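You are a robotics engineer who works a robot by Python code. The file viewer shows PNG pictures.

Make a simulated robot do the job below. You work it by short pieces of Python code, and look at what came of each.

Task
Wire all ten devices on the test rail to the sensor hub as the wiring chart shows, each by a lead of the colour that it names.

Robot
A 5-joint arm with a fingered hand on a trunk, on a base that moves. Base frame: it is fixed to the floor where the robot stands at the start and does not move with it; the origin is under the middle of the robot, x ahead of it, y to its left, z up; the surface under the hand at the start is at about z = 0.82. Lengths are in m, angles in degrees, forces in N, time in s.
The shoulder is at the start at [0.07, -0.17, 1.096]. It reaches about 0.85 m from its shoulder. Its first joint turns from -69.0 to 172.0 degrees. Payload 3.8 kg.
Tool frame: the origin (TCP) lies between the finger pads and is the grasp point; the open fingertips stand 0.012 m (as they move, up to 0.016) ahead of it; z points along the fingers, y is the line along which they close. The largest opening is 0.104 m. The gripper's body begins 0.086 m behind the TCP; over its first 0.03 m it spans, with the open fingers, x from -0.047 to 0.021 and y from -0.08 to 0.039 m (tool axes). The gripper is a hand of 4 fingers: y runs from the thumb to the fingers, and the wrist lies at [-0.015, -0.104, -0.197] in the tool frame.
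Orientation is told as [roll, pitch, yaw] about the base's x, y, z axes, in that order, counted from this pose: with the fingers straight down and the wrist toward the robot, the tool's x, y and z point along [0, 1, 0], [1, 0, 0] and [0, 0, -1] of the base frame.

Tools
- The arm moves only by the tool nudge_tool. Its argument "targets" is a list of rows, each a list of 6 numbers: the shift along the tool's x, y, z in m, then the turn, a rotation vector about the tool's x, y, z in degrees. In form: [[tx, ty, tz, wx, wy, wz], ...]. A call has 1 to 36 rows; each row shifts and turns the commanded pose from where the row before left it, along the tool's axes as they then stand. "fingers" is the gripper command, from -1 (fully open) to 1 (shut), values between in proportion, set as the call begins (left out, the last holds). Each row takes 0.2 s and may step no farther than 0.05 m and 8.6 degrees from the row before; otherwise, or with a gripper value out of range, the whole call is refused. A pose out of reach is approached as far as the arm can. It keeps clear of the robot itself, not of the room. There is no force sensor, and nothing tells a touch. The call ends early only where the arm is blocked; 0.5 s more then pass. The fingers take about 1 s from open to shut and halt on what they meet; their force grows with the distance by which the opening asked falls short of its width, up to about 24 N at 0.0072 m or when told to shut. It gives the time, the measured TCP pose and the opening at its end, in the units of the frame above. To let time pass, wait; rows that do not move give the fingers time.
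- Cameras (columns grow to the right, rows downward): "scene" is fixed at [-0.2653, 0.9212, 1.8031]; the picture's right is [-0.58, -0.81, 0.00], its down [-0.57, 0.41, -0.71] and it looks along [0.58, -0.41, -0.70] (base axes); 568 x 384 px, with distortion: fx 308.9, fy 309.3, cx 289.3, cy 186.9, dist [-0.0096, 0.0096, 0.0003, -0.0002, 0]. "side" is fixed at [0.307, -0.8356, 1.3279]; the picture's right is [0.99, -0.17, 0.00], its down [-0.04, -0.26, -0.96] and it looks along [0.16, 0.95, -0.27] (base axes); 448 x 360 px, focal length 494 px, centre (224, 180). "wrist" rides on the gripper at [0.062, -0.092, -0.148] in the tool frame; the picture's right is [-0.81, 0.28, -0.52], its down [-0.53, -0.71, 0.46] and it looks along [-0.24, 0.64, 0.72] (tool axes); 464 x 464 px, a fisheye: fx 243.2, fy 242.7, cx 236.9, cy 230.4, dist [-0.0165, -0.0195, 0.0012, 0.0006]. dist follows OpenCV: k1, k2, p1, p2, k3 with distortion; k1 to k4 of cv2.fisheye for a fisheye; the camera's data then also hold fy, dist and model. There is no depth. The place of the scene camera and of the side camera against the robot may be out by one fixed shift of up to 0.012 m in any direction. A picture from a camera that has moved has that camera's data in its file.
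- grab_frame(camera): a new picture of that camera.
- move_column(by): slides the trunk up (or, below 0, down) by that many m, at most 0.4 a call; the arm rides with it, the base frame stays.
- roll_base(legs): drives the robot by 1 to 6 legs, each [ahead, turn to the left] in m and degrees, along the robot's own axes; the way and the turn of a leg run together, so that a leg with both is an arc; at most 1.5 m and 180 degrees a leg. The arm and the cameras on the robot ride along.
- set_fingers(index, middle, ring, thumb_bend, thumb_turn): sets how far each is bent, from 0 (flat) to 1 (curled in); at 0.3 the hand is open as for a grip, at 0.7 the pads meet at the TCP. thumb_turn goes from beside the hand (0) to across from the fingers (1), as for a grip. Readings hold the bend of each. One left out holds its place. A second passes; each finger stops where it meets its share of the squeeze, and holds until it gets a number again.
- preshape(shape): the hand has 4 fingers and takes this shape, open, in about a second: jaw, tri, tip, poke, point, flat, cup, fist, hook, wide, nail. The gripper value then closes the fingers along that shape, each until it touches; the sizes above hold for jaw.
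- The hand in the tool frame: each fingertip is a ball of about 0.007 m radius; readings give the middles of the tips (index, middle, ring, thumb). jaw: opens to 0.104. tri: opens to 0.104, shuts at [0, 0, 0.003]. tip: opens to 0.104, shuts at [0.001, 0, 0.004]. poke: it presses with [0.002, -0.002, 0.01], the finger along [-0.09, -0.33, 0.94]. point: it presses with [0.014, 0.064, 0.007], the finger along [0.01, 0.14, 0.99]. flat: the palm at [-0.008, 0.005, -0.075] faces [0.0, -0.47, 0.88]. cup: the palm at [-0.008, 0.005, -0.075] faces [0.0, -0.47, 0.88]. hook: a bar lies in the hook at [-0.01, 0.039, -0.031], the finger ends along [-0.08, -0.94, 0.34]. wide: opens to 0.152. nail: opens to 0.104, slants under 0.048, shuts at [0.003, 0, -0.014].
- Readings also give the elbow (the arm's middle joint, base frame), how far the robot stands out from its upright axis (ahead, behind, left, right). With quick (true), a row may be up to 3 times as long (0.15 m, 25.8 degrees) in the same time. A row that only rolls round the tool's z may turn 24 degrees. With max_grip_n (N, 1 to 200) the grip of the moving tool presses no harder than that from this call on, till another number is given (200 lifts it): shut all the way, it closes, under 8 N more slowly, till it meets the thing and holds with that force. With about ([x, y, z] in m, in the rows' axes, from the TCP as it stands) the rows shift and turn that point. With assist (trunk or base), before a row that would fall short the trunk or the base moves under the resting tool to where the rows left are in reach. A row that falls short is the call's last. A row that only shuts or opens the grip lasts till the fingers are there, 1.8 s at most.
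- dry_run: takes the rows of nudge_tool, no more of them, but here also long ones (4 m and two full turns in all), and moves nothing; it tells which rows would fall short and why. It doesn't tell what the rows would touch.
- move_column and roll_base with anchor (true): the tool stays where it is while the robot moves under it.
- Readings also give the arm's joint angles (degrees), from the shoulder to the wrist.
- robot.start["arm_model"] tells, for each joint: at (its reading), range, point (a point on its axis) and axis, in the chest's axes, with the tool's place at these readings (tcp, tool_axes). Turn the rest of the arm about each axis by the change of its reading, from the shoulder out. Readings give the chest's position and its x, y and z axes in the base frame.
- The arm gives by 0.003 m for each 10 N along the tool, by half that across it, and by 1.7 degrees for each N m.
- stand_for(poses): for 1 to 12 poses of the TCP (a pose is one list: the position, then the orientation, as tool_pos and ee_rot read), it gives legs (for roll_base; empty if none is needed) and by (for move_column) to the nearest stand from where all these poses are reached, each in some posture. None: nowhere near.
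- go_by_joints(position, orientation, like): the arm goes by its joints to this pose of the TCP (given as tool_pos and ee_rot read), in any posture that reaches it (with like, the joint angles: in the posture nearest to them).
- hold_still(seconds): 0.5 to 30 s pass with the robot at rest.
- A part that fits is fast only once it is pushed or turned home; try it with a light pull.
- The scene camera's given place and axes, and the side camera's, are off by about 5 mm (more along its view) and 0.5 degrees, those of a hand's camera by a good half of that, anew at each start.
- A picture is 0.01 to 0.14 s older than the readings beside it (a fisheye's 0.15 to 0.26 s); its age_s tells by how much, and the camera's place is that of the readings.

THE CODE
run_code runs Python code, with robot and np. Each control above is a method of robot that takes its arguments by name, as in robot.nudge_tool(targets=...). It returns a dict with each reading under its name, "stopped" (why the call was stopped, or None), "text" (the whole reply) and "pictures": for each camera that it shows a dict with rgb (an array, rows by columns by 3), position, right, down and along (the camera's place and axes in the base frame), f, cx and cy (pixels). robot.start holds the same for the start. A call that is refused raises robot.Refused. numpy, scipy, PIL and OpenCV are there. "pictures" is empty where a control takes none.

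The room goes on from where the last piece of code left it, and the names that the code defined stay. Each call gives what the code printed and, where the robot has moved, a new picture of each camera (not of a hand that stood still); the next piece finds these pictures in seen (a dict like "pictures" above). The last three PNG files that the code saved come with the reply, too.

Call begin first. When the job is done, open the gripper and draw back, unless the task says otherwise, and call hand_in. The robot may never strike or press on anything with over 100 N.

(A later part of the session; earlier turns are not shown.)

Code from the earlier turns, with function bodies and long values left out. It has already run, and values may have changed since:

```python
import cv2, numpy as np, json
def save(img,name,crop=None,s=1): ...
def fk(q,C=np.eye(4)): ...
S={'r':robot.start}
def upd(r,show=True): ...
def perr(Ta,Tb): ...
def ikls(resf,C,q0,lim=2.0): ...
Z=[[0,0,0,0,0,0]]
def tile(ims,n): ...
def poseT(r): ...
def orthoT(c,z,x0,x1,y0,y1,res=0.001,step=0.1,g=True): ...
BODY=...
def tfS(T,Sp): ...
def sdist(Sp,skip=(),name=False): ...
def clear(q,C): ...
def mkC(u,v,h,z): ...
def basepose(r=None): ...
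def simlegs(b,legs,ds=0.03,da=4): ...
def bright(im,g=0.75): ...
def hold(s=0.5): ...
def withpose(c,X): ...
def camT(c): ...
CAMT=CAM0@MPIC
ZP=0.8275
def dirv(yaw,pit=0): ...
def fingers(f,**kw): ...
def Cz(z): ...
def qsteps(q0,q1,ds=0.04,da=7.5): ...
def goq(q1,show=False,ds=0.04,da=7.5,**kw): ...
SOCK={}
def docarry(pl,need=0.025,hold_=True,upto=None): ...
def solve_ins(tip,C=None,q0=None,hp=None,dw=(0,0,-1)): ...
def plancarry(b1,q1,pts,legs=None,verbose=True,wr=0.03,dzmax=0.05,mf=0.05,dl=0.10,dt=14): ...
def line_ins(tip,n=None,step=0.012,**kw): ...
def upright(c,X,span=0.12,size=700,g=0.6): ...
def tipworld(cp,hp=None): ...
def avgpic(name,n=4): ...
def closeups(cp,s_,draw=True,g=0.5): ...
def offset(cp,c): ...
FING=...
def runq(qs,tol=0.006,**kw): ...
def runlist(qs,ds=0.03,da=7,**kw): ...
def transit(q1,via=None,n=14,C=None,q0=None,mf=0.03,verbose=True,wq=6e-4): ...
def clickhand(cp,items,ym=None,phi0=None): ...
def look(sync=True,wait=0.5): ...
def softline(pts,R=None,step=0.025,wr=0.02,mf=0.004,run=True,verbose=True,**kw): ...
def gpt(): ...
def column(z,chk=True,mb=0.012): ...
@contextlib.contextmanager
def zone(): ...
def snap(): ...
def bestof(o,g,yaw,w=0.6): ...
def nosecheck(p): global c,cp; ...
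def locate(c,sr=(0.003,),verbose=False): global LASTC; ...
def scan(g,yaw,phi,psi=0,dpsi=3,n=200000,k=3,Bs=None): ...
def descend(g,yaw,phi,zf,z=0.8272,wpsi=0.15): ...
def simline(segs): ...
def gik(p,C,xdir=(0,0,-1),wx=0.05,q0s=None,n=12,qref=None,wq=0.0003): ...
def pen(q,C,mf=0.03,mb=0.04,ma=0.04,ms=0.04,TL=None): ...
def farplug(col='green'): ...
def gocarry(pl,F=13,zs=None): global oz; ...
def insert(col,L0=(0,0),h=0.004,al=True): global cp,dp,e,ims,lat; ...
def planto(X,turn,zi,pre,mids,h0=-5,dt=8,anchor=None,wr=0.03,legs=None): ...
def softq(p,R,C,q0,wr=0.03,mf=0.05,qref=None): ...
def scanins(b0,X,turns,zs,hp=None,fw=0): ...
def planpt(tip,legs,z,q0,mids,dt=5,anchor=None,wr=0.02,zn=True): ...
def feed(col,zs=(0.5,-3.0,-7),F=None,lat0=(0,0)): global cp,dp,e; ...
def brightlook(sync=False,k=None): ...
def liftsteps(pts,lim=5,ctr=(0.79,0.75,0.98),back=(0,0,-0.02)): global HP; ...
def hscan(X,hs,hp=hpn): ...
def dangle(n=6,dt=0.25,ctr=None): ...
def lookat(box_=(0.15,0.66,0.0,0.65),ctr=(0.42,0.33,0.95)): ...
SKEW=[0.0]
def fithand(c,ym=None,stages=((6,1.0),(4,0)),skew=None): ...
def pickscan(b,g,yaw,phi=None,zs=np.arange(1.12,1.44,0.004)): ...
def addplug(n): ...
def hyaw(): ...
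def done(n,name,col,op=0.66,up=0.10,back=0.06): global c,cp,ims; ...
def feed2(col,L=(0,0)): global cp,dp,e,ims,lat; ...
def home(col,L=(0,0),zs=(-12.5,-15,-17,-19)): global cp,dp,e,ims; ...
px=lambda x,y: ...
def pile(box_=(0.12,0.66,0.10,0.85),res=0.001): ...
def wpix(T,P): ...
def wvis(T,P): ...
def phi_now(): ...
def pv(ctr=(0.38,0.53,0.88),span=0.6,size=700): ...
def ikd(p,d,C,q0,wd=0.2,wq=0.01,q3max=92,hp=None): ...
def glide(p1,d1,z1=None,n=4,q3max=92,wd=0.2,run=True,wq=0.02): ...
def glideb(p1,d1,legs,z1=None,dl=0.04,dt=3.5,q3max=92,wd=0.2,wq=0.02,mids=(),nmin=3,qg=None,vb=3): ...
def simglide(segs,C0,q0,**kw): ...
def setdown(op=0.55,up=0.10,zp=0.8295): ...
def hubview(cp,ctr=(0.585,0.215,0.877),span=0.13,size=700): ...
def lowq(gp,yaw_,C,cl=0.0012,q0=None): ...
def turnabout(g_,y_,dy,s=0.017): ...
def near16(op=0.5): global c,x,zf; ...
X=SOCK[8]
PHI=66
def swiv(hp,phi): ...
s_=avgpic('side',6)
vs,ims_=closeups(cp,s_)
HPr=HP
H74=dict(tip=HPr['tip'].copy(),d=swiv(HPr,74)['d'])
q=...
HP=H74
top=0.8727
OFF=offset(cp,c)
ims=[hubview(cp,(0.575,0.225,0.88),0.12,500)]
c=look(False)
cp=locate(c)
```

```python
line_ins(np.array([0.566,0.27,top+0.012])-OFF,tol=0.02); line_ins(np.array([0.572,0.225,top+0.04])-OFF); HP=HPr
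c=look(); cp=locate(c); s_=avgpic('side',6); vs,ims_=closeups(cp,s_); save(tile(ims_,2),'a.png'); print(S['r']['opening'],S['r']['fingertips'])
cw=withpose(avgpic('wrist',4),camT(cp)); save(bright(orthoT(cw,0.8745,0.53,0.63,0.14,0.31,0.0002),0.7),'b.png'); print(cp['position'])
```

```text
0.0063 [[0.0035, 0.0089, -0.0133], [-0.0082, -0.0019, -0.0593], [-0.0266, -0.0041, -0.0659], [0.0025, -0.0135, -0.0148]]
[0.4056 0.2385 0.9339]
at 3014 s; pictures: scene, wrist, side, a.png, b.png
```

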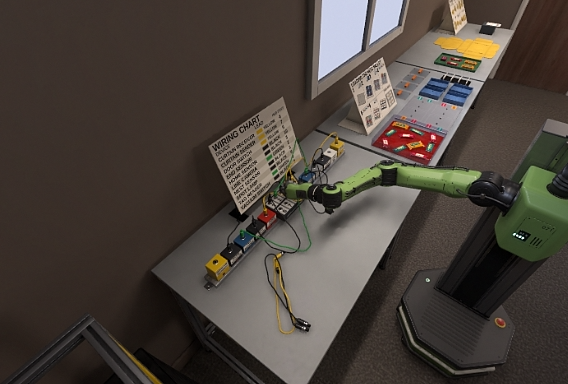

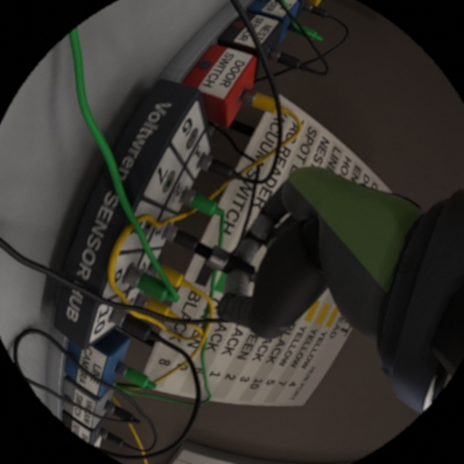

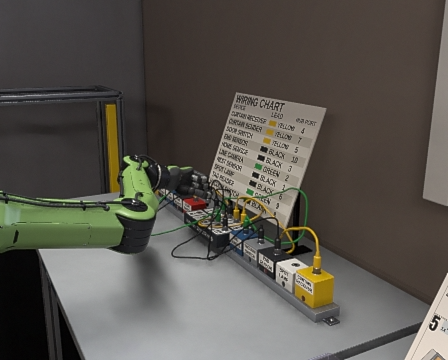

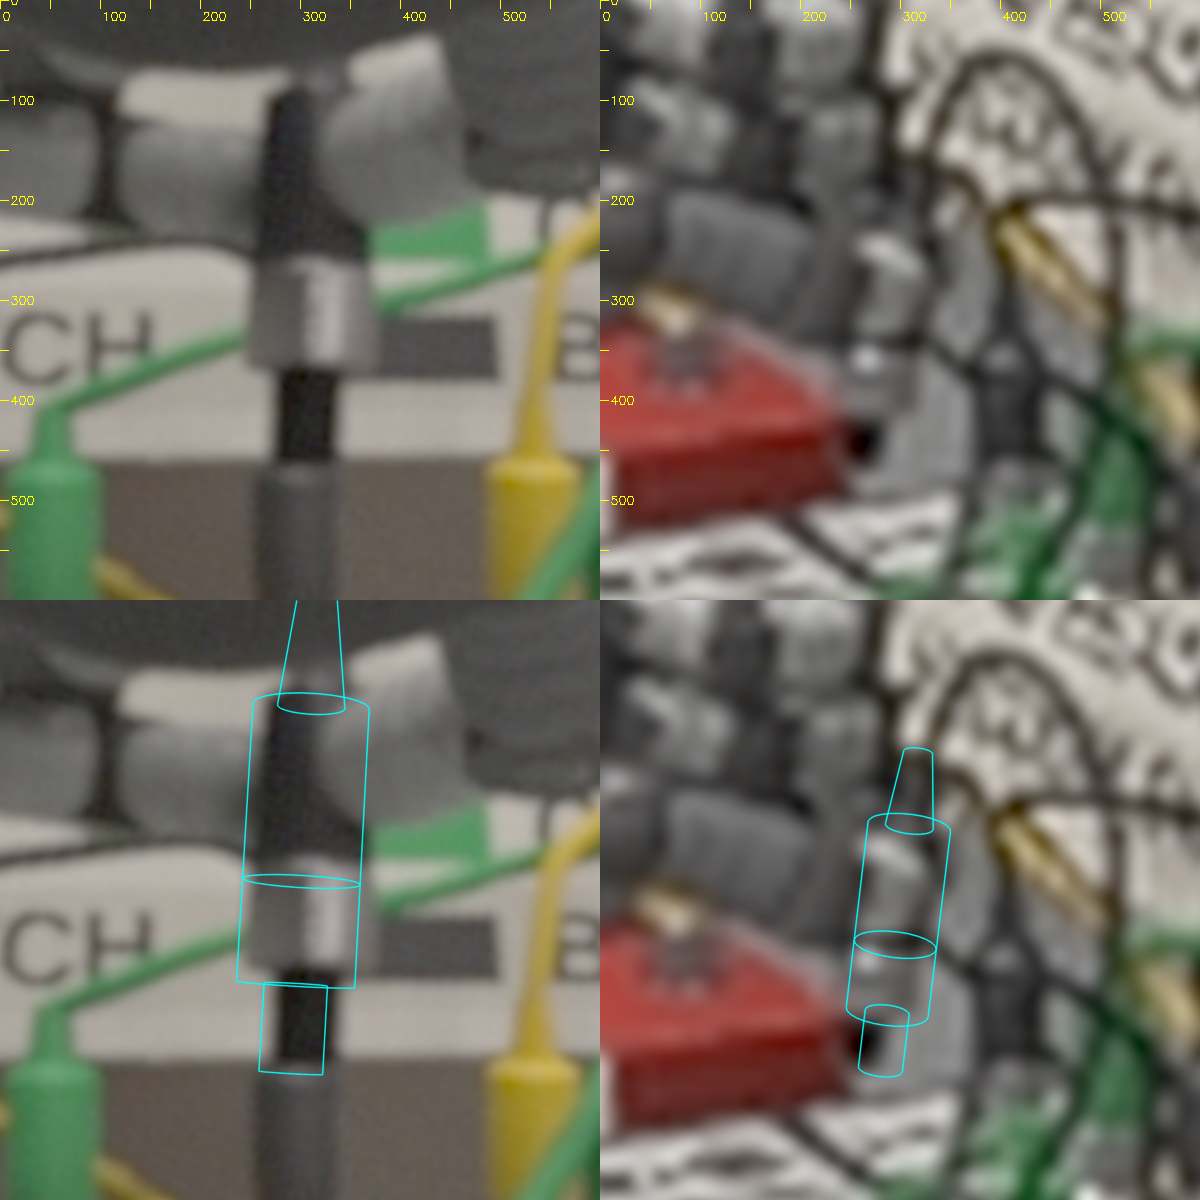

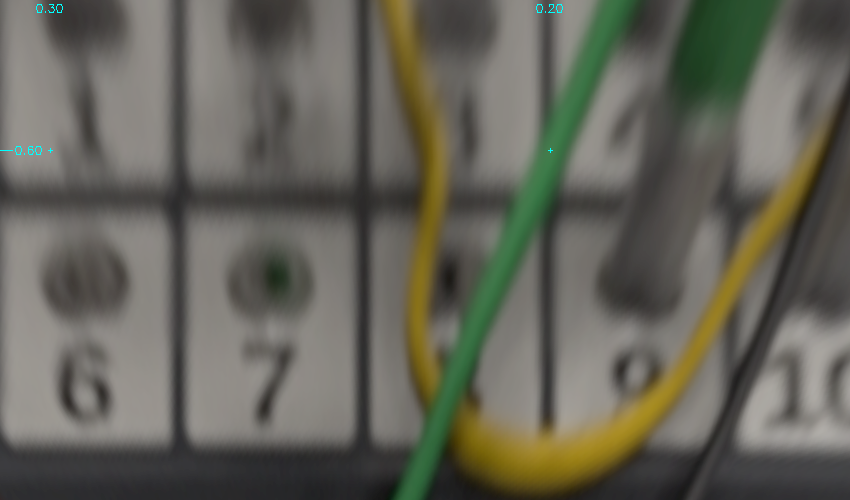

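```python
HP=clickhand(cp,[(vs[0],np.array([305,460]),(316,190),0.0003),(vs[1],np.array([260,464]),(296,240),0.0006)],phi0=80)
b0=basepose()
for gl in ((0.38,0.16),(0.36,0.20),(0.40,0.13)):
    for yw in (110,125,140):
        print(gl,yw,end=' '); pickscan(b0,np.r_[gl,ZP],yw,phi=66,zs=np.arange(1.1,1.47,0.004))
        print('      phi80',end=' '); pickscan(b0,np.r_[gl,ZP],yw,phi=80,zs=np.arange(1.1,1.48,0.004))
```

```text
tip [ 0.0362 -0.004  -0.011 ] phi 83.0 skew -0.5 pinch at s=0.0355 y=-0.0037 z=-0.0153 res [ 0.1  0.  -0.8  0.1 -0.   0.7 -1.7 -0.2  0.2 -0.2]
(0.38, 0.16) 110 [-0.22 -0.1  86.41  1.07] z 1.368 psi -0.0 [-34.  54.  75. -17. 115.] jm 32
      phi80 [-0.22 -0.1  86.41  1.07] z 1.476 psi -1.8 [ -9.  37.  46. -16.  83.] jm 18
(0.38, 0.16) 125 [-0.22 -0.1  86.41  1.07] z 1.336 psi -0.2 [-40.  62.  75.  -3. 114.] jm 26
      phi80 [-0.22 -0.1  86.41  1.07] z 1.304 psi -0.6 [-52.  76.  89. -23. 123.] jm 14
(0.38, 0.16) 140 [-0.22 -0.1  86.41  1.07] z 1.308 psi -0.2 [-45.  69.  72.  12. 111.] jm 21
      phi80 [-0.22 -0.1  86.41  1.07] z 1.308 psi -0.1 [-50.  75.  82.  -7. 109.] jm 16
(0.36, 0.2) 110 [-0.22 -0.1  86.41  1.07] z 1.296 psi -0.1 [-43.  69.  92. -30. 132.] jm 23
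      phi80 [-0.22 -0.1  86.41  1.07] z 1.476 psi -1.0 [ -5.  34.  47. -21.  79.] jm 19
(0.36, 0.2) 125 [-0.22 -0.1  86.41  1.07] z 1.300 psi 0.1 [-43.  69.  85. -12. 122.] jm 23
      phi80 [-0.22 -0.1  86.41  1.07] z 1.276 psi -3.8 [-51.  80.  97. -32. 126.] jm 15
(0.36, 0.2) 140 [-0.22 -0.1  86.41  1.07] z 1.284 psi 0.5 [-46.  74.  80.   5. 117.] jm 20
      phi80 [-0.22 -0.1  86.41  1.07] z 1.280 psi 0.6 [-53.  84.  89. -13. 119.] jm 13
(0.4, 0.13) 110 [-0.22 -0.1  86.41  1.07] z 1.392 psi 0.0 [-31.  51.  65.  -8. 112.] jm 31
      phi80 [-0.22 -0.1  86.41  1.07] z 1.304 psi -1.5 [-57.  78.  91. -33. 139.] jm 9
(0.4, 0.13) 125 [-0.22 -0.1  86.41  1.07] z 1.348 psi 0.1 [-40.  60.  68.   4. 113.] jm 26
      phi80 [-0.22 -0.1  86.41  1.07] z 1.324 psi -0.1 [-50.  71.  82. -16. 118.] jm 16
(0.4, 0.13) 140 [-0.22 -0.1  86.41  1.07] z 1.316 psi -0.4 [-44.  67.  65.  19. 109.] jm 22
      phi80 [-0.22 -0.1  86.41  1.07] z 1.324 psi -0.3 [-49.  70.  76.  -1. 105.] jm 17
at 3014 s; pictures: none, as the robot has not moved
```

```python
robot.nudge_tool(targets=Z,fingers=1.0,max_grip_n=12)
p=gpt(); softline([p+[-0.03,0,0.02],p+[-0.08,0.0,0.04]],step=0.015,wr=0.05)
gl=np.array([0.38,0.16,ZP]); bl=pickscan(basepose(),gl,125,phi=83,zs=np.arange(1.25,1.42,0.004)); b1=np.r_[bl[:3],bl[3]+0.06]; q1=bl[5:10]
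with zone(): pl=plancarry(b1,q1,[S['Tc'][:3,3],[0.43,0.19,1.0],fk(q1,mkC(*b1))[:3,3]],legs=[[0,0]],dzmax=0.03,mf=0.03,wr=0.02)
```

```text
softline end [  6.  80.  98. -97.  -0.] [0.497 0.226 0.988] x [-0.17  0.11 -0.98] z [ 0.76 -0.62 -0.2 ] clear 0.086 self 0.276 f 0.103
[-0.22 -0.1  86.41  1.07] z 1.298 psi -1.2 [-54.  79.  92. -27. 125.] jm 12
0 [0 0] z 1.10 [  1.  81.  99. -96.   5.] [0.51 0.22 0.97] [0.51 0.22 1.  ] rot 6 d [-0.1  0.  -1. ] clr 0.037
1 [0 0] z 1.13 [ -6.  83. 103. -96.  16.] [0.49 0.22 0.97] [0.49 0.22 1.  ] rot 13 d [-0.   0.1 -1. ] clr 0.044
2 [0 0] z 1.16 [-13.  84. 106. -96.  26.] [0.48 0.22 0.97] [0.48 0.22 1.  ] rot 20 d [-0.1  0.2 -1. ] clr 0.059
3 [0 0] z 1.19 [-20.  85. 109. -97.  37.] [0.46 0.22 0.97] [0.46 0.22 1.  ] rot 25 d [-0.1  0.2 -1. ] clr 0.076
4 [0 0] z 1.21 [-26.  84. 111. -96.  50.] [0.44 0.21 0.95] [0.44 0.21 0.98] rot 27 d [-0.1  0.3 -0.9] clr 0.095
5 [0 0] z 1.24 [-32.  83. 111. -91.  64.] [0.43 0.2  0.93] [0.43 0.2  0.96] rot 27 d [-0.2  0.5 -0.9] clr 0.101
6 [0 0] z 1.27 [-39.  83. 110. -81.  77.] [0.42 0.2  0.91] [0.42 0.2  0.94] rot 27 d [-0.4  0.5 -0.8] clr 0.081
7 [0 0] z 1.30 [-46.  84. 107. -69.  90.] [0.41 0.19 0.89] [0.41 0.19 0.91] rot 23 d [-0.5  0.6 -0.6] clr 0.062
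8 [0 0] z 1.33 [-51.  83. 101. -53. 104.] [0.4  0.18 0.87] [0.4  0.18 0.89] rot 16 d [-0.6  0.7 -0.4] clr 0.047
9 [0 0] z 1.36 [-54.  82.  95. -34. 118.] [0.39 0.17 0.86] [0.39 0.17 0.89] rot 6 d [-0.6  0.8 -0.1] clr 0.044
steps 10 worst 0.037 last 0.060 dq [-0. -2. -3.  7.  7.] box [0.39 0.17 0.86] [0.51 0.22 1.  ]
at 3017 s; pictures: scene, wrist, side
```

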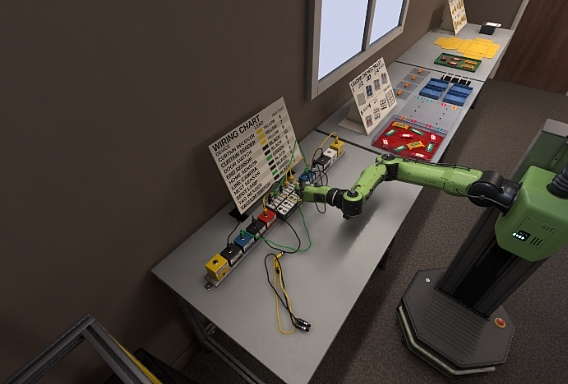

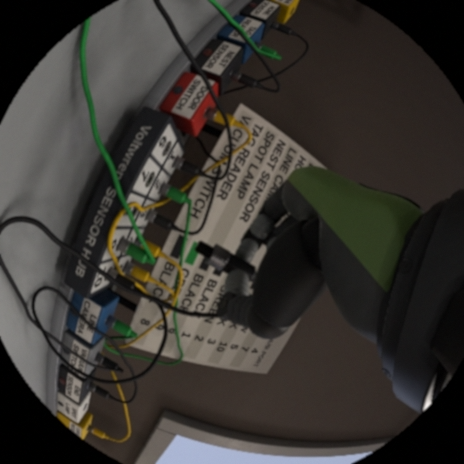

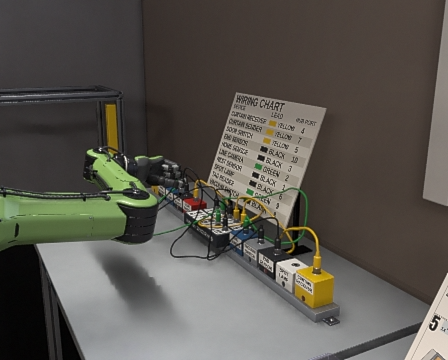

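```python
assert docarry(pl,0.02); goq(pl['q1']); column(S['C'][2,3]-0.03,False); c=look(); HP,im=fithand(c); print((S['Tc'][:3,:3]@HP['d']).round(2),S['r']['opening']); save(im,'b.png')
```

```text
t 3036.9 stop None tcp [0.3869 0.1672 0.8861] open 0.0068 q [-53.9  81.5  94.5 -34.1 118.2] chest [-0.2215 -0.1005  1.3592] hd 86.41
hand fit tip [ 0.0368 -0.0018 -0.0082] phi 82.5 skew 0.0 pinch at s=0.0361 y=-0.0018 z=-0.0129 rms 5.1 tips z -0.0136 -0.0150 sep 0.0252
[-0.57  0.82 -0.01] 0.0063
at 3039 s; pictures: scene, wrist, side, b.png
```

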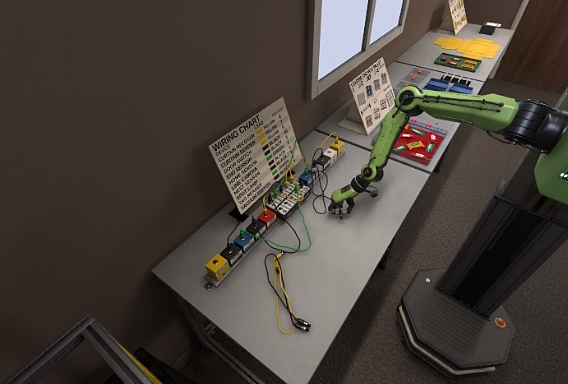

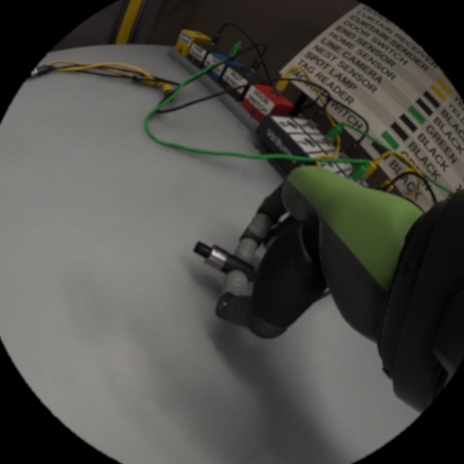

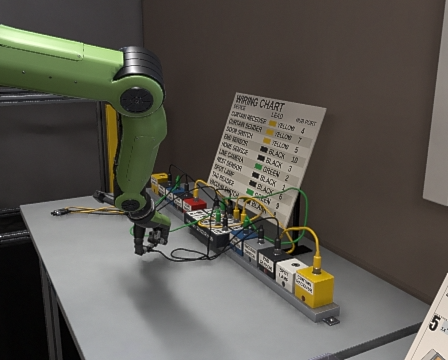

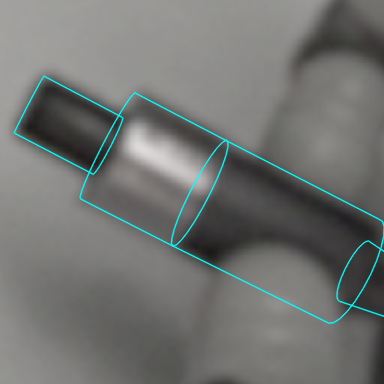

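```python
setdown(op=0.55,up=0.15); save(pile((0.12,0.66,-0.2,0.55)),'a.png')
r=upd(robot.preshape(shape='point'),False); print(r['fingertips'],r['bend']); hold(0.5); c=look(); print(FING.round(3)[[0,5,10,13,16,18,-1]],len(FING),BODY.round(3))
```

```text
dz -0.028 (np.float64(0.0019989441876413), 'table') (np.float64(0.061222820465363495), 'table')
tips [0.8281 0.8297] lag [-0.6 -0.4  0.1]
open 0.0244 tips [[0.0017, 0.0193, -0.0143], [-0.008, -0.0042, -0.048]] [0.0026, -0.0198, -0.0146]
[[0.0142, 0.0657, -0.0003], [-0.0101, -0.0078, -0.0557], [-0.0246, -0.0093, -0.058], [0.019, 0.0326, -0.0259]] [0.26, 0.99, 0.97, 1.0, 0.63]
[[ 0.003 -0.016 -0.016  0.007]
 [ 0.001 -0.044 -0.043  0.01 ]
 [ 0.003  0.014 -0.014  0.007]
 [ 0.003  0.032 -0.019  0.008]
 [ 0.004  0.046 -0.04   0.008]
 [ 0.005  0.034 -0.068  0.009]
 [-0.03   0.027 -0.083  0.01 ]] 34 [[ 0.004  0.02  -0.086  0.015]
 [ 0.002  0.    -0.099  0.018]
 [-0.001 -0.02  -0.112  0.021]
 [-0.003 -0.04  -0.125  0.024]
 [-0.032  0.02  -0.086  0.015]
 [-0.03   0.    -0.099  0.018]
 [-0.027 -0.02  -0.112  0.021]
 [-0.025 -0.04  -0.125  0.024]
 [-0.015 -0.06  -0.138  0.036]
 [-0.015 -0.075 -0.158  0.039]
 [-0.015 -0.089 -0.177  0.042]
 [-0.015 -0.104 -0.197  0.045]
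 [ 0.02  -0.075 -0.155  0.01 ]
 [ 0.035 -0.084 -0.157  0.013]
 [ 0.051 -0.094 -0.159  0.017]
 [ 0.066 -0.103 -0.161  0.02 ]]
at 3049 s; pictures: scene, wrist, side, a.png
```

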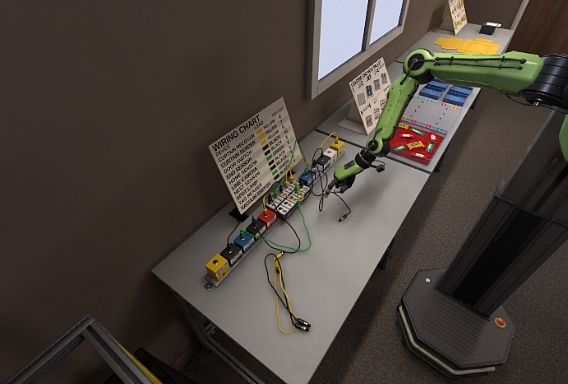

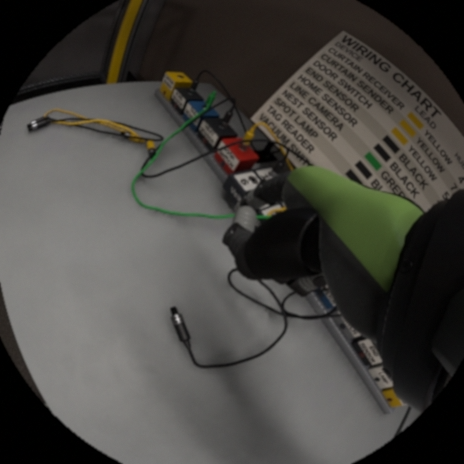

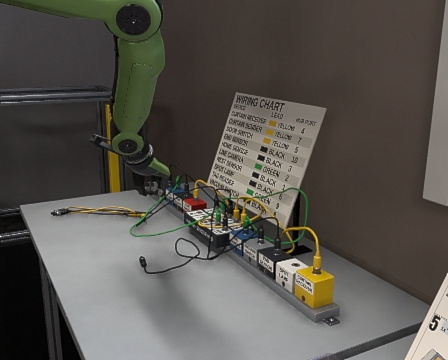

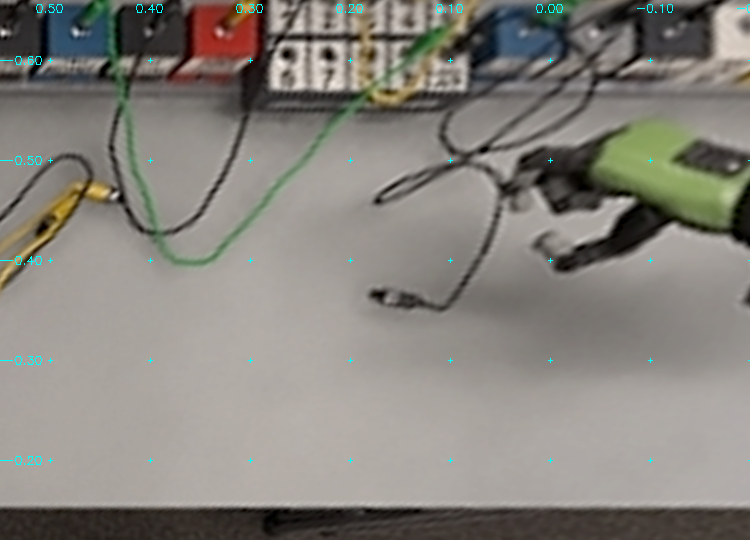

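```python
IT=np.array([0.0142,0.0650,0.0]); FING0=FING.copy()
FPT=np.array([[*IT,0.0072],[0.014,0.062,-0.015,0.008],[0.013,0.059,-0.03,0.009],[0.012,0.053,-0.048,0.010],[0.009,0.042,-0.068,0.011],[0.019,0.033,-0.026,0.008],[0.018,0.015,-0.035,0.010],[0.016,-0.01,-0.055,0.012],[0.01,-0.035,-0.085,0.014],
  [-0.011,0.025,-0.022,0.010],[-0.028,0.025,-0.024,0.010],[-0.037,0.025,-0.03,0.010],[-0.011,0.033,-0.05,0.010],[-0.030,0.033,-0.05,0.010],[-0.011,0.0,-0.03,0.010],[-0.028,0.0,-0.03,0.010]])
def ikf(p,C,q0,zd=(0,0,-1),yawp=110,wy=0.03):
    zd=np.array(zd,float); zd/=np.linalg.norm(zd)
    return ikls(lambda T,q:np.r_[(T[:3,:3]@IT+T[:3,3]-p)*1000,(T[:3,2]-zd)*30,(T[:3,0]-dirv(yawp))*57*wy,(q-q0)*0.003],C,q0,4)
FING=FPT
PH=[(0.558,0.208,0.880),(0.535,0.232,0.878),(0.512,0.262,0.864)]
for z in (1.25,1.30,1.35,1.40,1.45):
    q=np.array([-10,45,60,-20,90.]); 
    for p in PH:
        q,cs=ikf(np.array(p),Cz(z),q); T=fk(q,Cz(z)); cl=clear(q,Cz(z)); d=sdist(tfS(T,FPT[1:]))
        print(z,q.round(0),'cs %.1f'%cs,'z',T[:3,2].round(2),'yaw %.0f'%np.degrees(np.arctan2(T[1,0],T[0,0])),'f %.3f b %.3f a %.3f'%(d.min(),cl['b'][0],cl['a'][0]))
```

```text
1.25 [-55.  89.  87. -51. 143.] cs 76.1 z [ 0.36  0.17 -0.92] yaw 106 f 0.007 b 0.060 a 0.123
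1.25 [-54.  90.  90. -50. 140.] cs 65.5 z [ 0.33  0.18 -0.93] yaw 110 f 0.013 b 0.071 a 0.128
1.25 [-56.  93.  89. -41. 139.] cs 38.3 z [ 0.23  0.17 -0.96] yaw 118 f 0.026 b 0.071 a 0.135
1.3 [-62.  92.  76. -23. 142.] cs 12.9 z [ 0.13  0.1  -0.99] yaw 118 f 0.012 b 0.043 a 0.175
1.3 [-60.  92.  77. -20. 136.] cs 8.5 z [ 0.09  0.09 -0.99] yaw 124 f 0.012 b 0.056 a 0.179
1.3 [-62.  96.  74.  -8. 130.] cs 43.9 z [ 0.03  0.01 -1.  ] yaw 136 f 0.026 b 0.062 a 0.176
1.35 [-30.  64.  61. -11.  93.] cs 28.5 z [ 0.19  0.16 -0.97] yaw 128 f 0.008 b 0.037 a 0.161
1.35 [-28.  63.  66. -16.  90.] cs 29.8 z [ 0.19  0.17 -0.97] yaw 129 f 0.012 b 0.054 a 0.158
1.35 [ 24.  42.  47. -77.  89.] cs 0.8 z [ 0. -0. -1.] yaw 67 f 0.023 b 0.091 a 0.192
1.4 [ 29.  44.  25. -61.  87.] cs 0.9 z [ 0. -0. -1.] yaw 65 f 0.014 b 0.070 a 0.204
1.4 [ 25.  42.  35. -66.  88.] cs 0.8 z [ 0. -0. -1.] yaw 67 f 0.013 b 0.089 a 0.207
1.4 [ 21.  40.  42. -64.  85.] cs 0.5 z [ 0. -0. -1.] yaw 77 f 0.024 b 0.092 a 0.193
1.45 [ 29.  42.  13. -40.  77.] cs 0.4 z [ 0. -0. -1.] yaw 79 f 0.014 b 0.067 a 0.200
1.45 [ 23.  40.  27. -49.  80.] cs 0.4 z [ 0. -0. -1.] yaw 80 f 0.014 b 0.089 a 0.207
1.45 [ 20.  38.  31. -45.  76.] cs 0.2 z [ 0. -0. -1.] yaw 89 f 0.024 b 0.091 a 0.193
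at 3049 s; pictures: none, as the robot has not moved
```

```python
def itip(): return (S['Tc']@np.r_[IT,1])[:3]
def linef(pts,step=0.008,yawp=85,tol=0.012,ds=0.01):
    p0=itip(); q=S['q']; qs=[]
    for p in pts:
        p=np.array(p,float); n=max(1,int(np.ceil(np.linalg.norm(p-p0)/step)))
        for k in range(1,n+1):
            qn,cs=ikf(p0+(p-p0)*k/n,S['C'],q,yawp=yawp); assert cs<5,(cs,qn); qs+=qsteps(q,qn,ds,4); q=qn
        p0=p
    return runq(qs,tol=tol)
qh,cs=ikf(np.array([0.50,0.20,0.99]),S['C'],np.array([20,40,45,-65,85.]),yawp=85); print(qh.round(0),cs)
with zone(): qs,mc=transit(qh,n=12)
assert mc>0.025; runlist(qs,ds=0.025); linef([(0.556,0.208,0.985)],step=0.02,ds=0.02); column(1.43,False); linef([(0.558,0.208,0.925)],step=0.015)
c=look(); cp=locate(c,verbose=True); Tt=camT(cp)@np.linalg.inv(CAMT); ft=np.array(S['r']['fingertips'][0]); print((Tt@np.r_[ft,1])[:3],itip(),S['q'].round(0))
save(np.hstack([upright(cp,np.array([0.555,0.21,0.89]),0.16,700,0.6)['rgb'],upright(avgpic('side',4),np.array([0.555,0.21,0.9]),0.2,700,0.7)['rgb']]),'a.png')
```

```text
[ 32.  43.  39. -91. 107.] 0.8917426227907641
   [-45.  71.  92. -36. 122.] [0.39 0.17 0.98] d [-0.4  0.9  0. ] z [ 0.   0.2 -1. ]
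   [-29.  60.  90. -56. 117.] [0.41 0.2  0.99] d [-0.1  1.   0.1] z [ 0.2  0.2 -1. ]
   [ -1.  47.  77. -84. 111.] [0.43 0.22 0.99] d [0.4 0.9 0. ] z [ 0.2  0.1 -1. ]
   [ 26.  43.  46. -93. 108.] [0.44 0.24 1.  ] d [ 0.7  0.7 -0.1] z [ 0. -0. -1.]
   [ 32.  43.  39. -91. 107.] [0.45 0.24 1.  ] d [ 0.8  0.6 -0.1] z [ 0. -0. -1.]
transit clear 0.053 self 0.198
pnp n 24 inl 22 med 0.16 corr [-0.08  0.12 -1.28 -0.01  0.09 -0.06]
[0.5544 0.2101 0.924 ] [0.5578 0.2086 0.9251] [ 31.  44.  26. -65.  89.]
at 3057 s; pictures: scene, wrist, side, a.png
```

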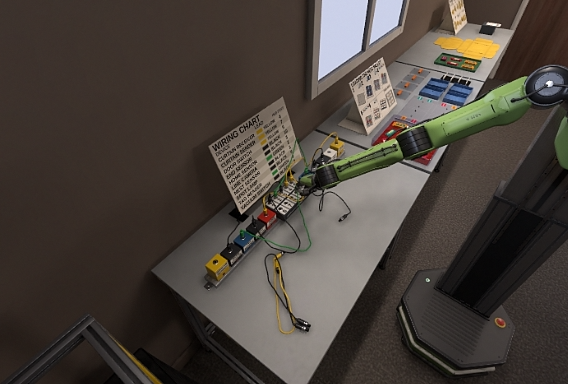

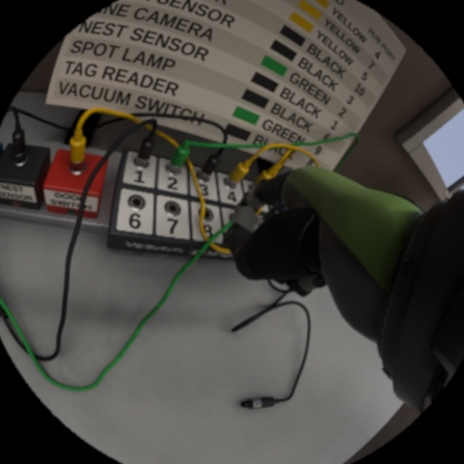

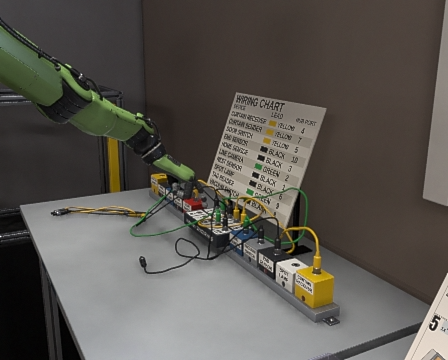

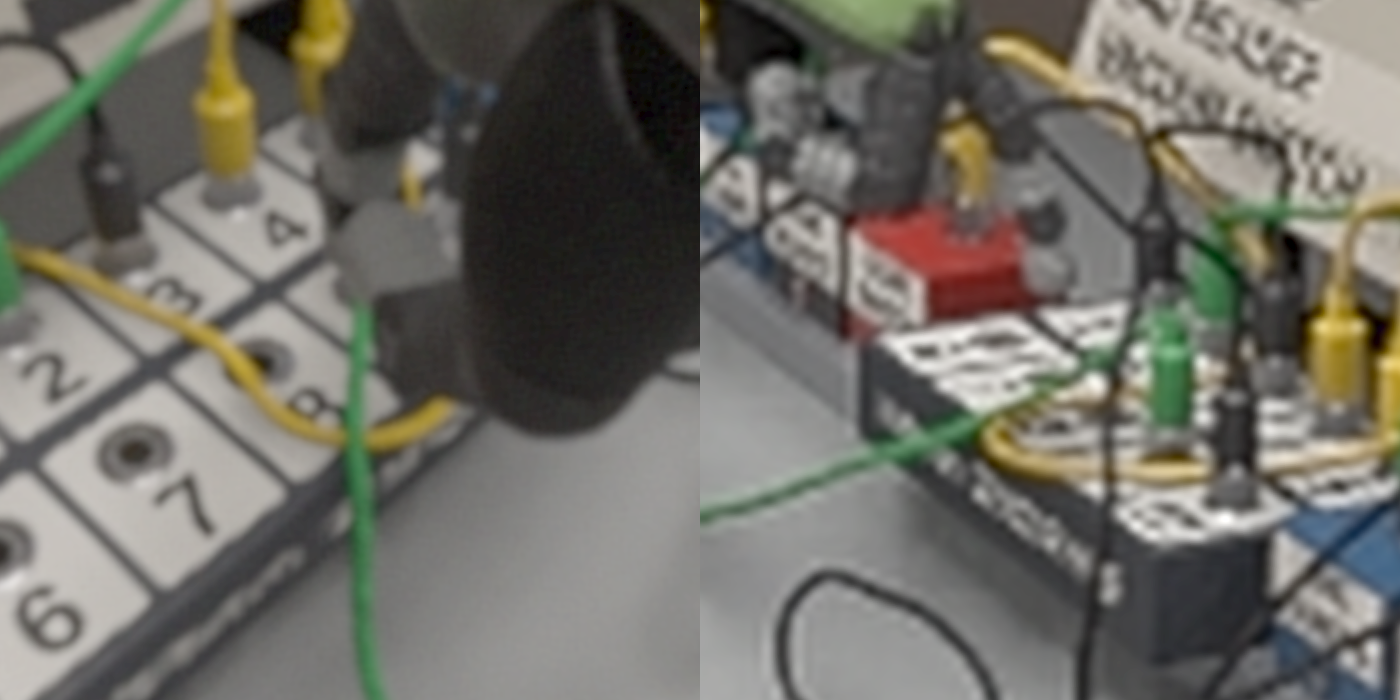

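```python
def fv(): 
    c=look(False); cp=locate(c); return np.vstack([upright(cp,np.array([0.56,0.225,0.88]),0.17,480,0.6)['rgb'],upright(avgpic('side',3),np.array([0.56,0.22,0.9]),0.24,480,0.7)['rgb']])
of=np.array([0.002,-0.001,0.0012])
linef([np.array([0.565,0.210,0.905])+of,np.array([0.564,0.209,0.8805])+of],step=0.006); ims=[fv()]; print(perr(S['Tc'],poseT(S['r']))[:3].round(1),S['r']['fingertips'][0])
linef([np.array([0.543,0.222,0.880])+of,np.array([0.535,0.228,0.877])+of,np.array([0.530,0.233,0.871])+of],step=0.004); ims.append(fv())
linef([np.array([0.518,0.25,0.866])+of],step=0.005); ims.append(fv()); print(perr(S['Tc'],poseT(S['r']))[:3].round(1),S['r']['fingertips'][0]); save(np.hstack(ims),'a.png')
```

```text
[ 1.1 -0.8 -1.4] [0.014, 0.0616, -0.0003]
[-1.6 -0.6  0.6] [0.0139, 0.0618, -0.0006]
at 3066 s; pictures: scene, wrist, side, a.png
```

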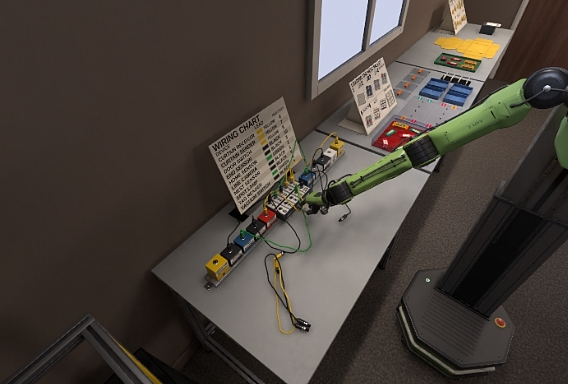

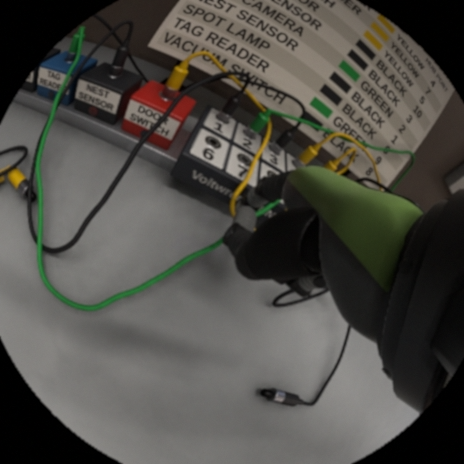

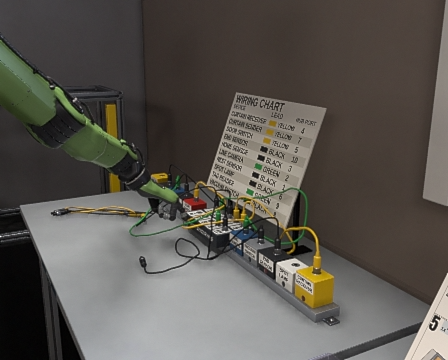

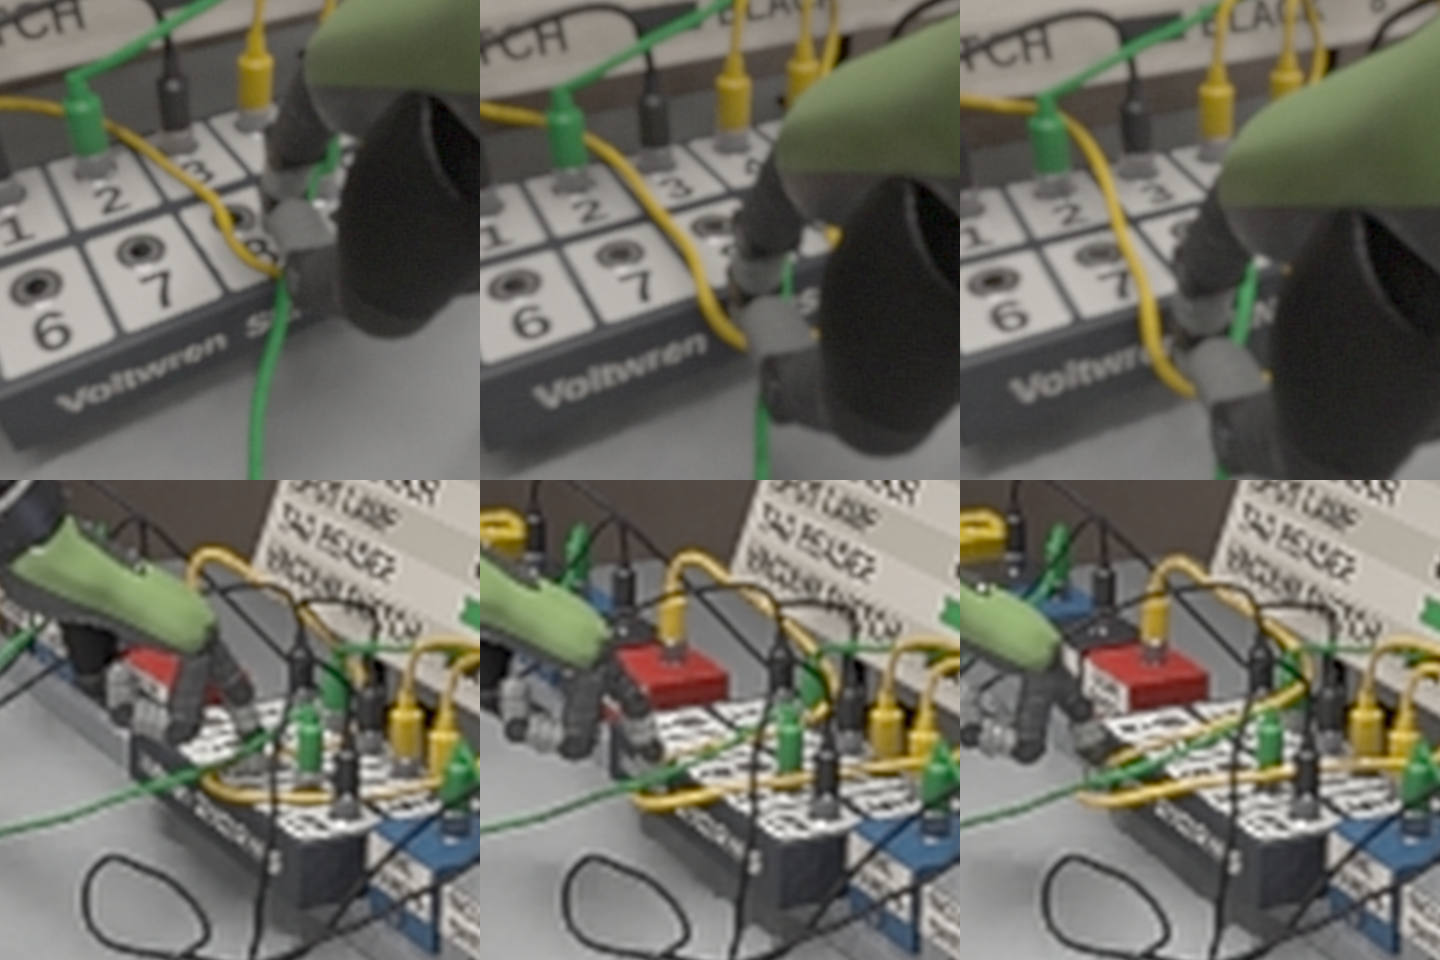

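```python
linef([np.array([0.507,0.266,0.862])+of],step=0.005); ims=[fv()]; print(perr(S['Tc'],poseT(S['r']))[:3].round(1),S['r']['fingertips'][0]); robot.hold_still(seconds=8)
linef([np.array([0.522,0.250,0.864])+of,np.array([0.526,0.244,0.885])+of],step=0.005); ims.append(fv())
linef([np.array([0.53,0.24,0.91])+of,np.array([0.545,0.17,0.97])+of],step=0.012); ims.append(fv()); save(np.hstack(ims),'a.png')
c=look(); cp=locate(c); cw=withpose(avgpic('wrist',3),camT(cp)); save(bright(orthoT(cw,0.8745,0.49,0.65,0.14,0.31,0.0002),0.7),'b.png'); print(cp['position'])
```

```text
[-1.3 -1.2 -0.4] [0.0144, 0.0633, -0.0003]
[0.4765 0.3185 1.1158]
at 3083 s; pictures: scene, wrist, side, a.png, b.png
```

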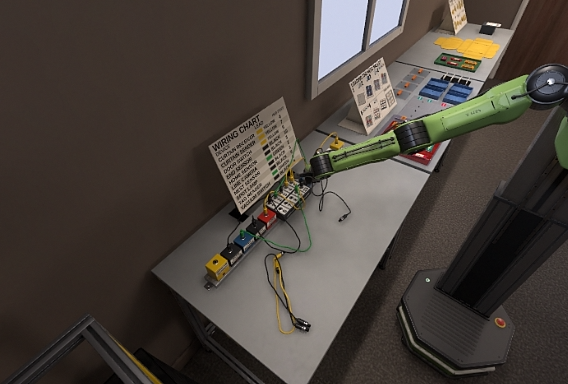

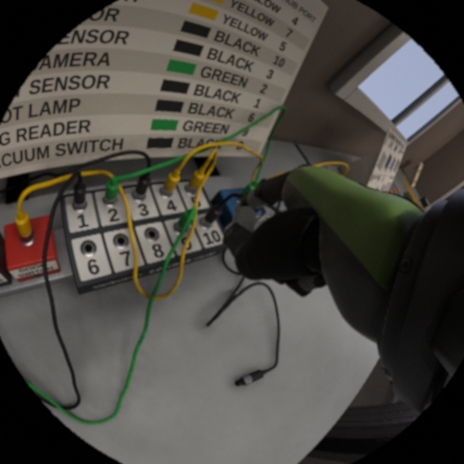

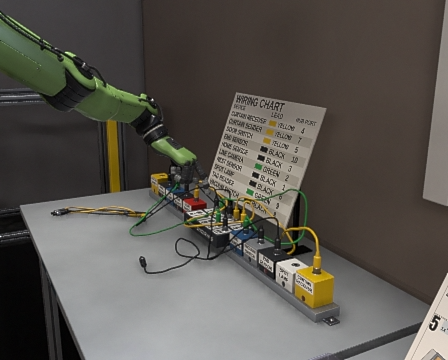

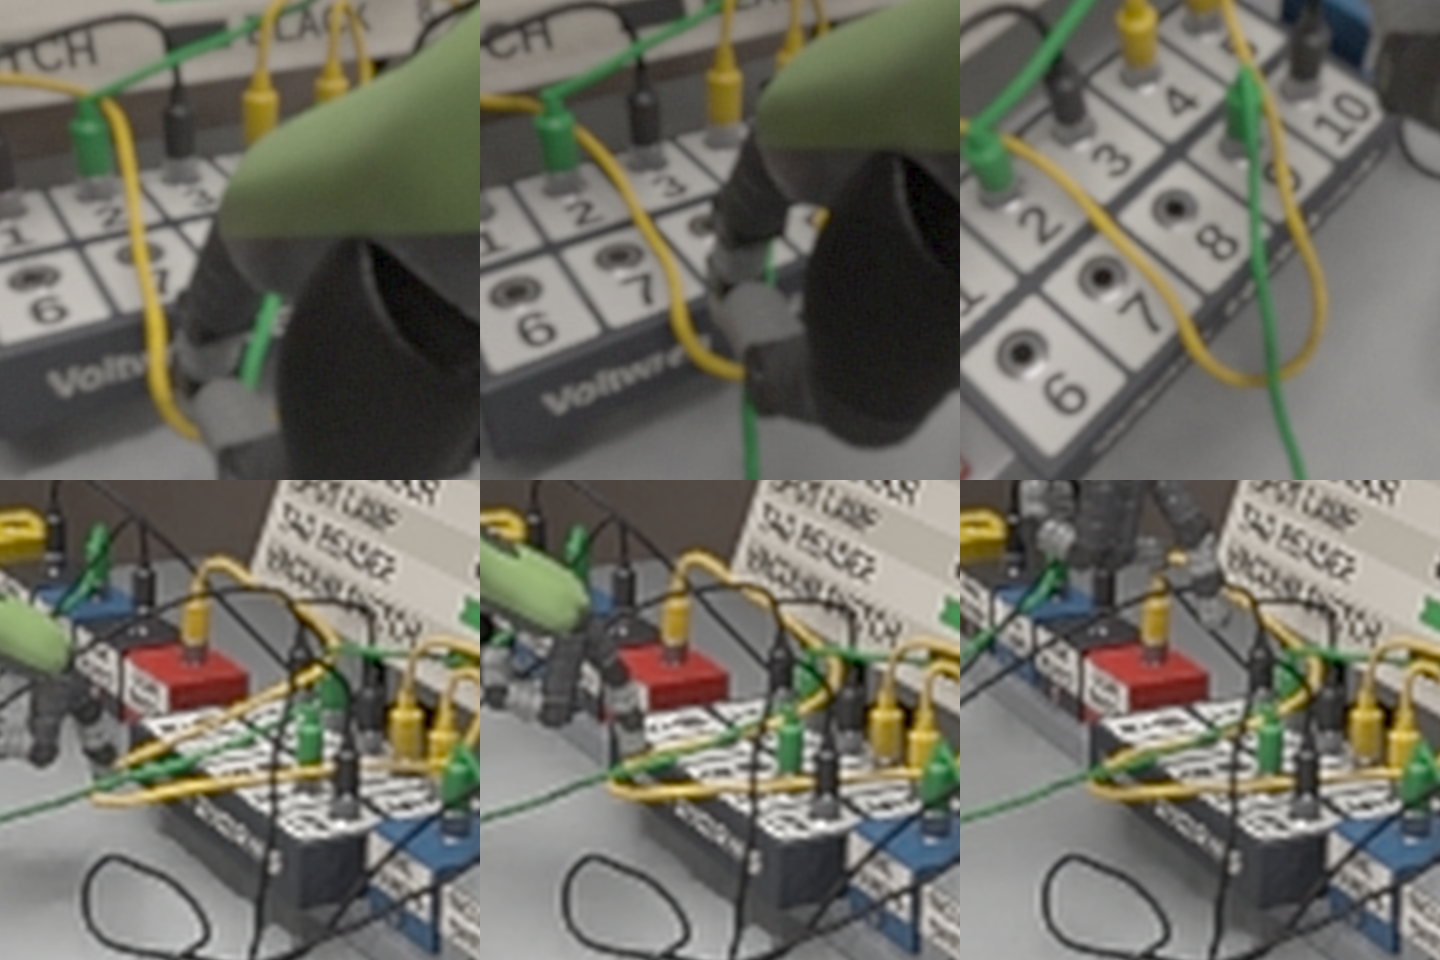

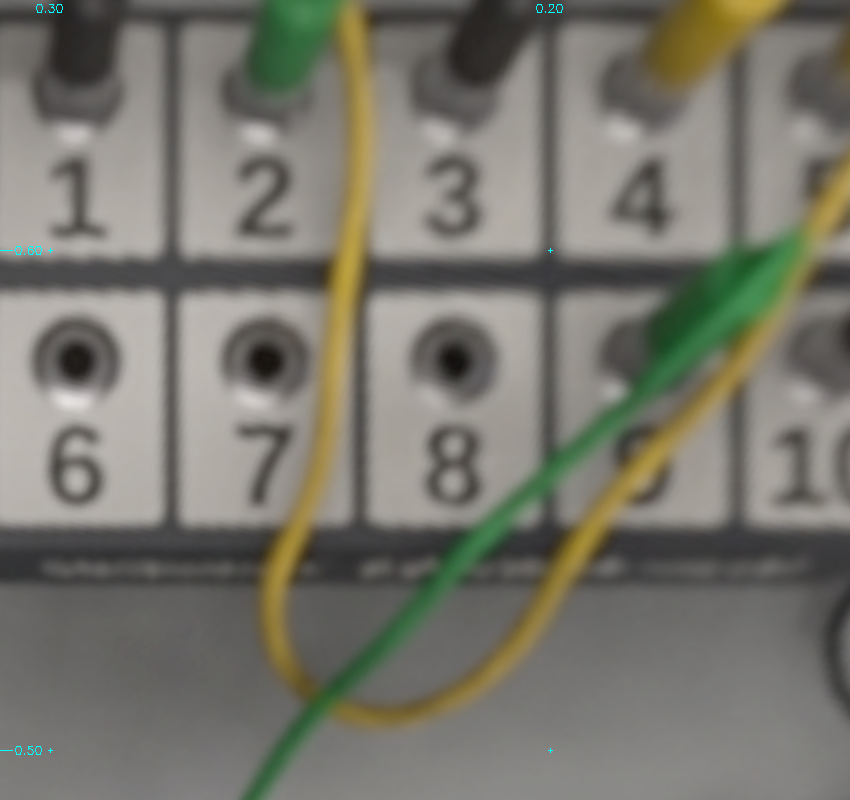

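```python
import inspect
FING=FING0
upd(robot.preshape(shape='nail'),False)
fingers(0.5)
print(basepose(), PHI, SKEW)
names=['common','bestof','pickscan','gostand','pick1','pick2','sethp','look','fithand','scanins','planto','gocarry','line_ins','locate','closeups','clickhand','offset','align','nosecheck','feed2','home','probe','regrip','push','done']
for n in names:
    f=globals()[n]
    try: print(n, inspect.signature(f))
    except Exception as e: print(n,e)
```

```text
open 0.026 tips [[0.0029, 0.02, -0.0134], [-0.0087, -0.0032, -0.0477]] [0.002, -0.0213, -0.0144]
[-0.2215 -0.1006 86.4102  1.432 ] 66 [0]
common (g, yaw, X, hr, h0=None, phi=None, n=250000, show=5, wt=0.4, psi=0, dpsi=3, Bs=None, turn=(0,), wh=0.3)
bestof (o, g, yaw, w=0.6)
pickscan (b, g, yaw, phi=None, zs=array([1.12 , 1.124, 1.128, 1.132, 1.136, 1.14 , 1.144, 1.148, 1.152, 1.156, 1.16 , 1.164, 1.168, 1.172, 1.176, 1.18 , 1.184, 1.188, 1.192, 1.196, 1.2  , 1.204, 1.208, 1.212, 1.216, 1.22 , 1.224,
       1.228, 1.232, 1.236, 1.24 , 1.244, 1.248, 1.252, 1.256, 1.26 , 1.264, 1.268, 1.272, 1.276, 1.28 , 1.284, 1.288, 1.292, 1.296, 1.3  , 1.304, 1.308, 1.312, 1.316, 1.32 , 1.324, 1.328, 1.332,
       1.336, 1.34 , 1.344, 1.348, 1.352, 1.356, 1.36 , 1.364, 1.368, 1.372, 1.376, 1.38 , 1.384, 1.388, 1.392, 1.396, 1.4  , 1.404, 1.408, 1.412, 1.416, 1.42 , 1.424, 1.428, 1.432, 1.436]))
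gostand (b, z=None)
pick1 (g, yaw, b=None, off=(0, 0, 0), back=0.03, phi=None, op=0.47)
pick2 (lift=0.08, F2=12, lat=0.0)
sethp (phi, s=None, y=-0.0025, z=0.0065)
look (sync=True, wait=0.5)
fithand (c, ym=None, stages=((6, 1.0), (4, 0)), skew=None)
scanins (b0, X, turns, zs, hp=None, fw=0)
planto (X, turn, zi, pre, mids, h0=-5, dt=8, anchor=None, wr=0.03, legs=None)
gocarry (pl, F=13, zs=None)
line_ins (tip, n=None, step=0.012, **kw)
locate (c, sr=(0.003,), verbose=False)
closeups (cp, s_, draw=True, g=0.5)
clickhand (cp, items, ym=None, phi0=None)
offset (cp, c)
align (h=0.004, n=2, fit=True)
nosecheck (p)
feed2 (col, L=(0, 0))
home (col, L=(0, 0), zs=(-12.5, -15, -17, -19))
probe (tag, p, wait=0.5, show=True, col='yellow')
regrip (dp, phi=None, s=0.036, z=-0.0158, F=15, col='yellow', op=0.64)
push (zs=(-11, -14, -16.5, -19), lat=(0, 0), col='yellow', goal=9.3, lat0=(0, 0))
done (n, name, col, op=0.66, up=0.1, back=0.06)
at 3086 s; pictures: scene, wrist, side
```

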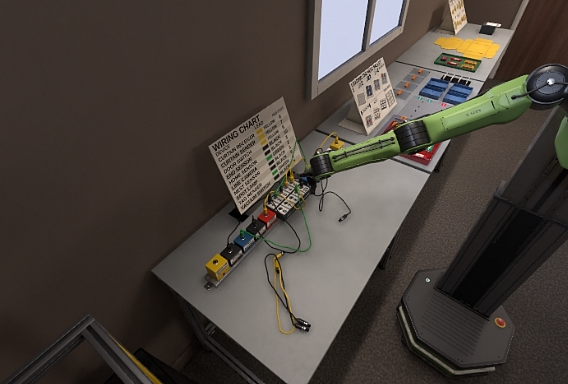

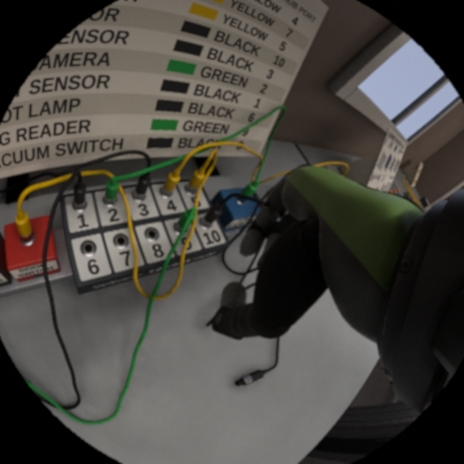

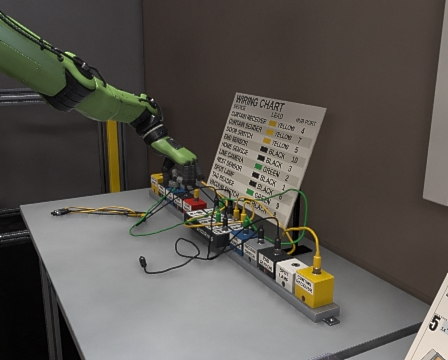

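```python
X=SOCK[8].copy(); g=np.array([0.36,0.148,ZP]); yaw=78
c=look(); save(np.hstack([upright(c,g,0.2,600,0.6)['rgb'],cv2.resize(pile((0.25,0.65,-0.05,0.35),0.001),(600,600))]),'a.png')
b0=basepose()
for tn in (0,-5,-10,-15,-20,-25,-30):
    pickscan(simlegs(b0,[[0,tn]])[-1],g,yaw)
```

```text
[-0.22 -0.1  86.41] z 1.332 psi 0.0 [-36.  54.  95. -57. 141.] jm 30
[-0.22 -0.1  81.41] z 1.324 psi 0.1 [-28.  50.  96. -60. 130.] jm 38
[-0.22 -0.1  76.41] z 1.308 psi 0.1 [-21.  46.  99. -63. 119.] jm 45
[-0.22 -0.1  71.41] z 1.284 psi -0.1 [-14.  42. 102. -68. 110.] jm 42
[-0.22 -0.1  66.41] z 1.252 psi -0.1 [ -7.  38. 106. -74. 100.] jm 38
[-0.22 -0.1  61.41] z 1.208 psi -0.0 [  1.  33. 110. -82.  90.] jm 33
[-0.22 -0.1  56.41] z 1.132 psi -0.0 [ 12.  28. 116. -95.  79.] jm 20
at 3087 s; pictures: scene, wrist, side, a.png
```

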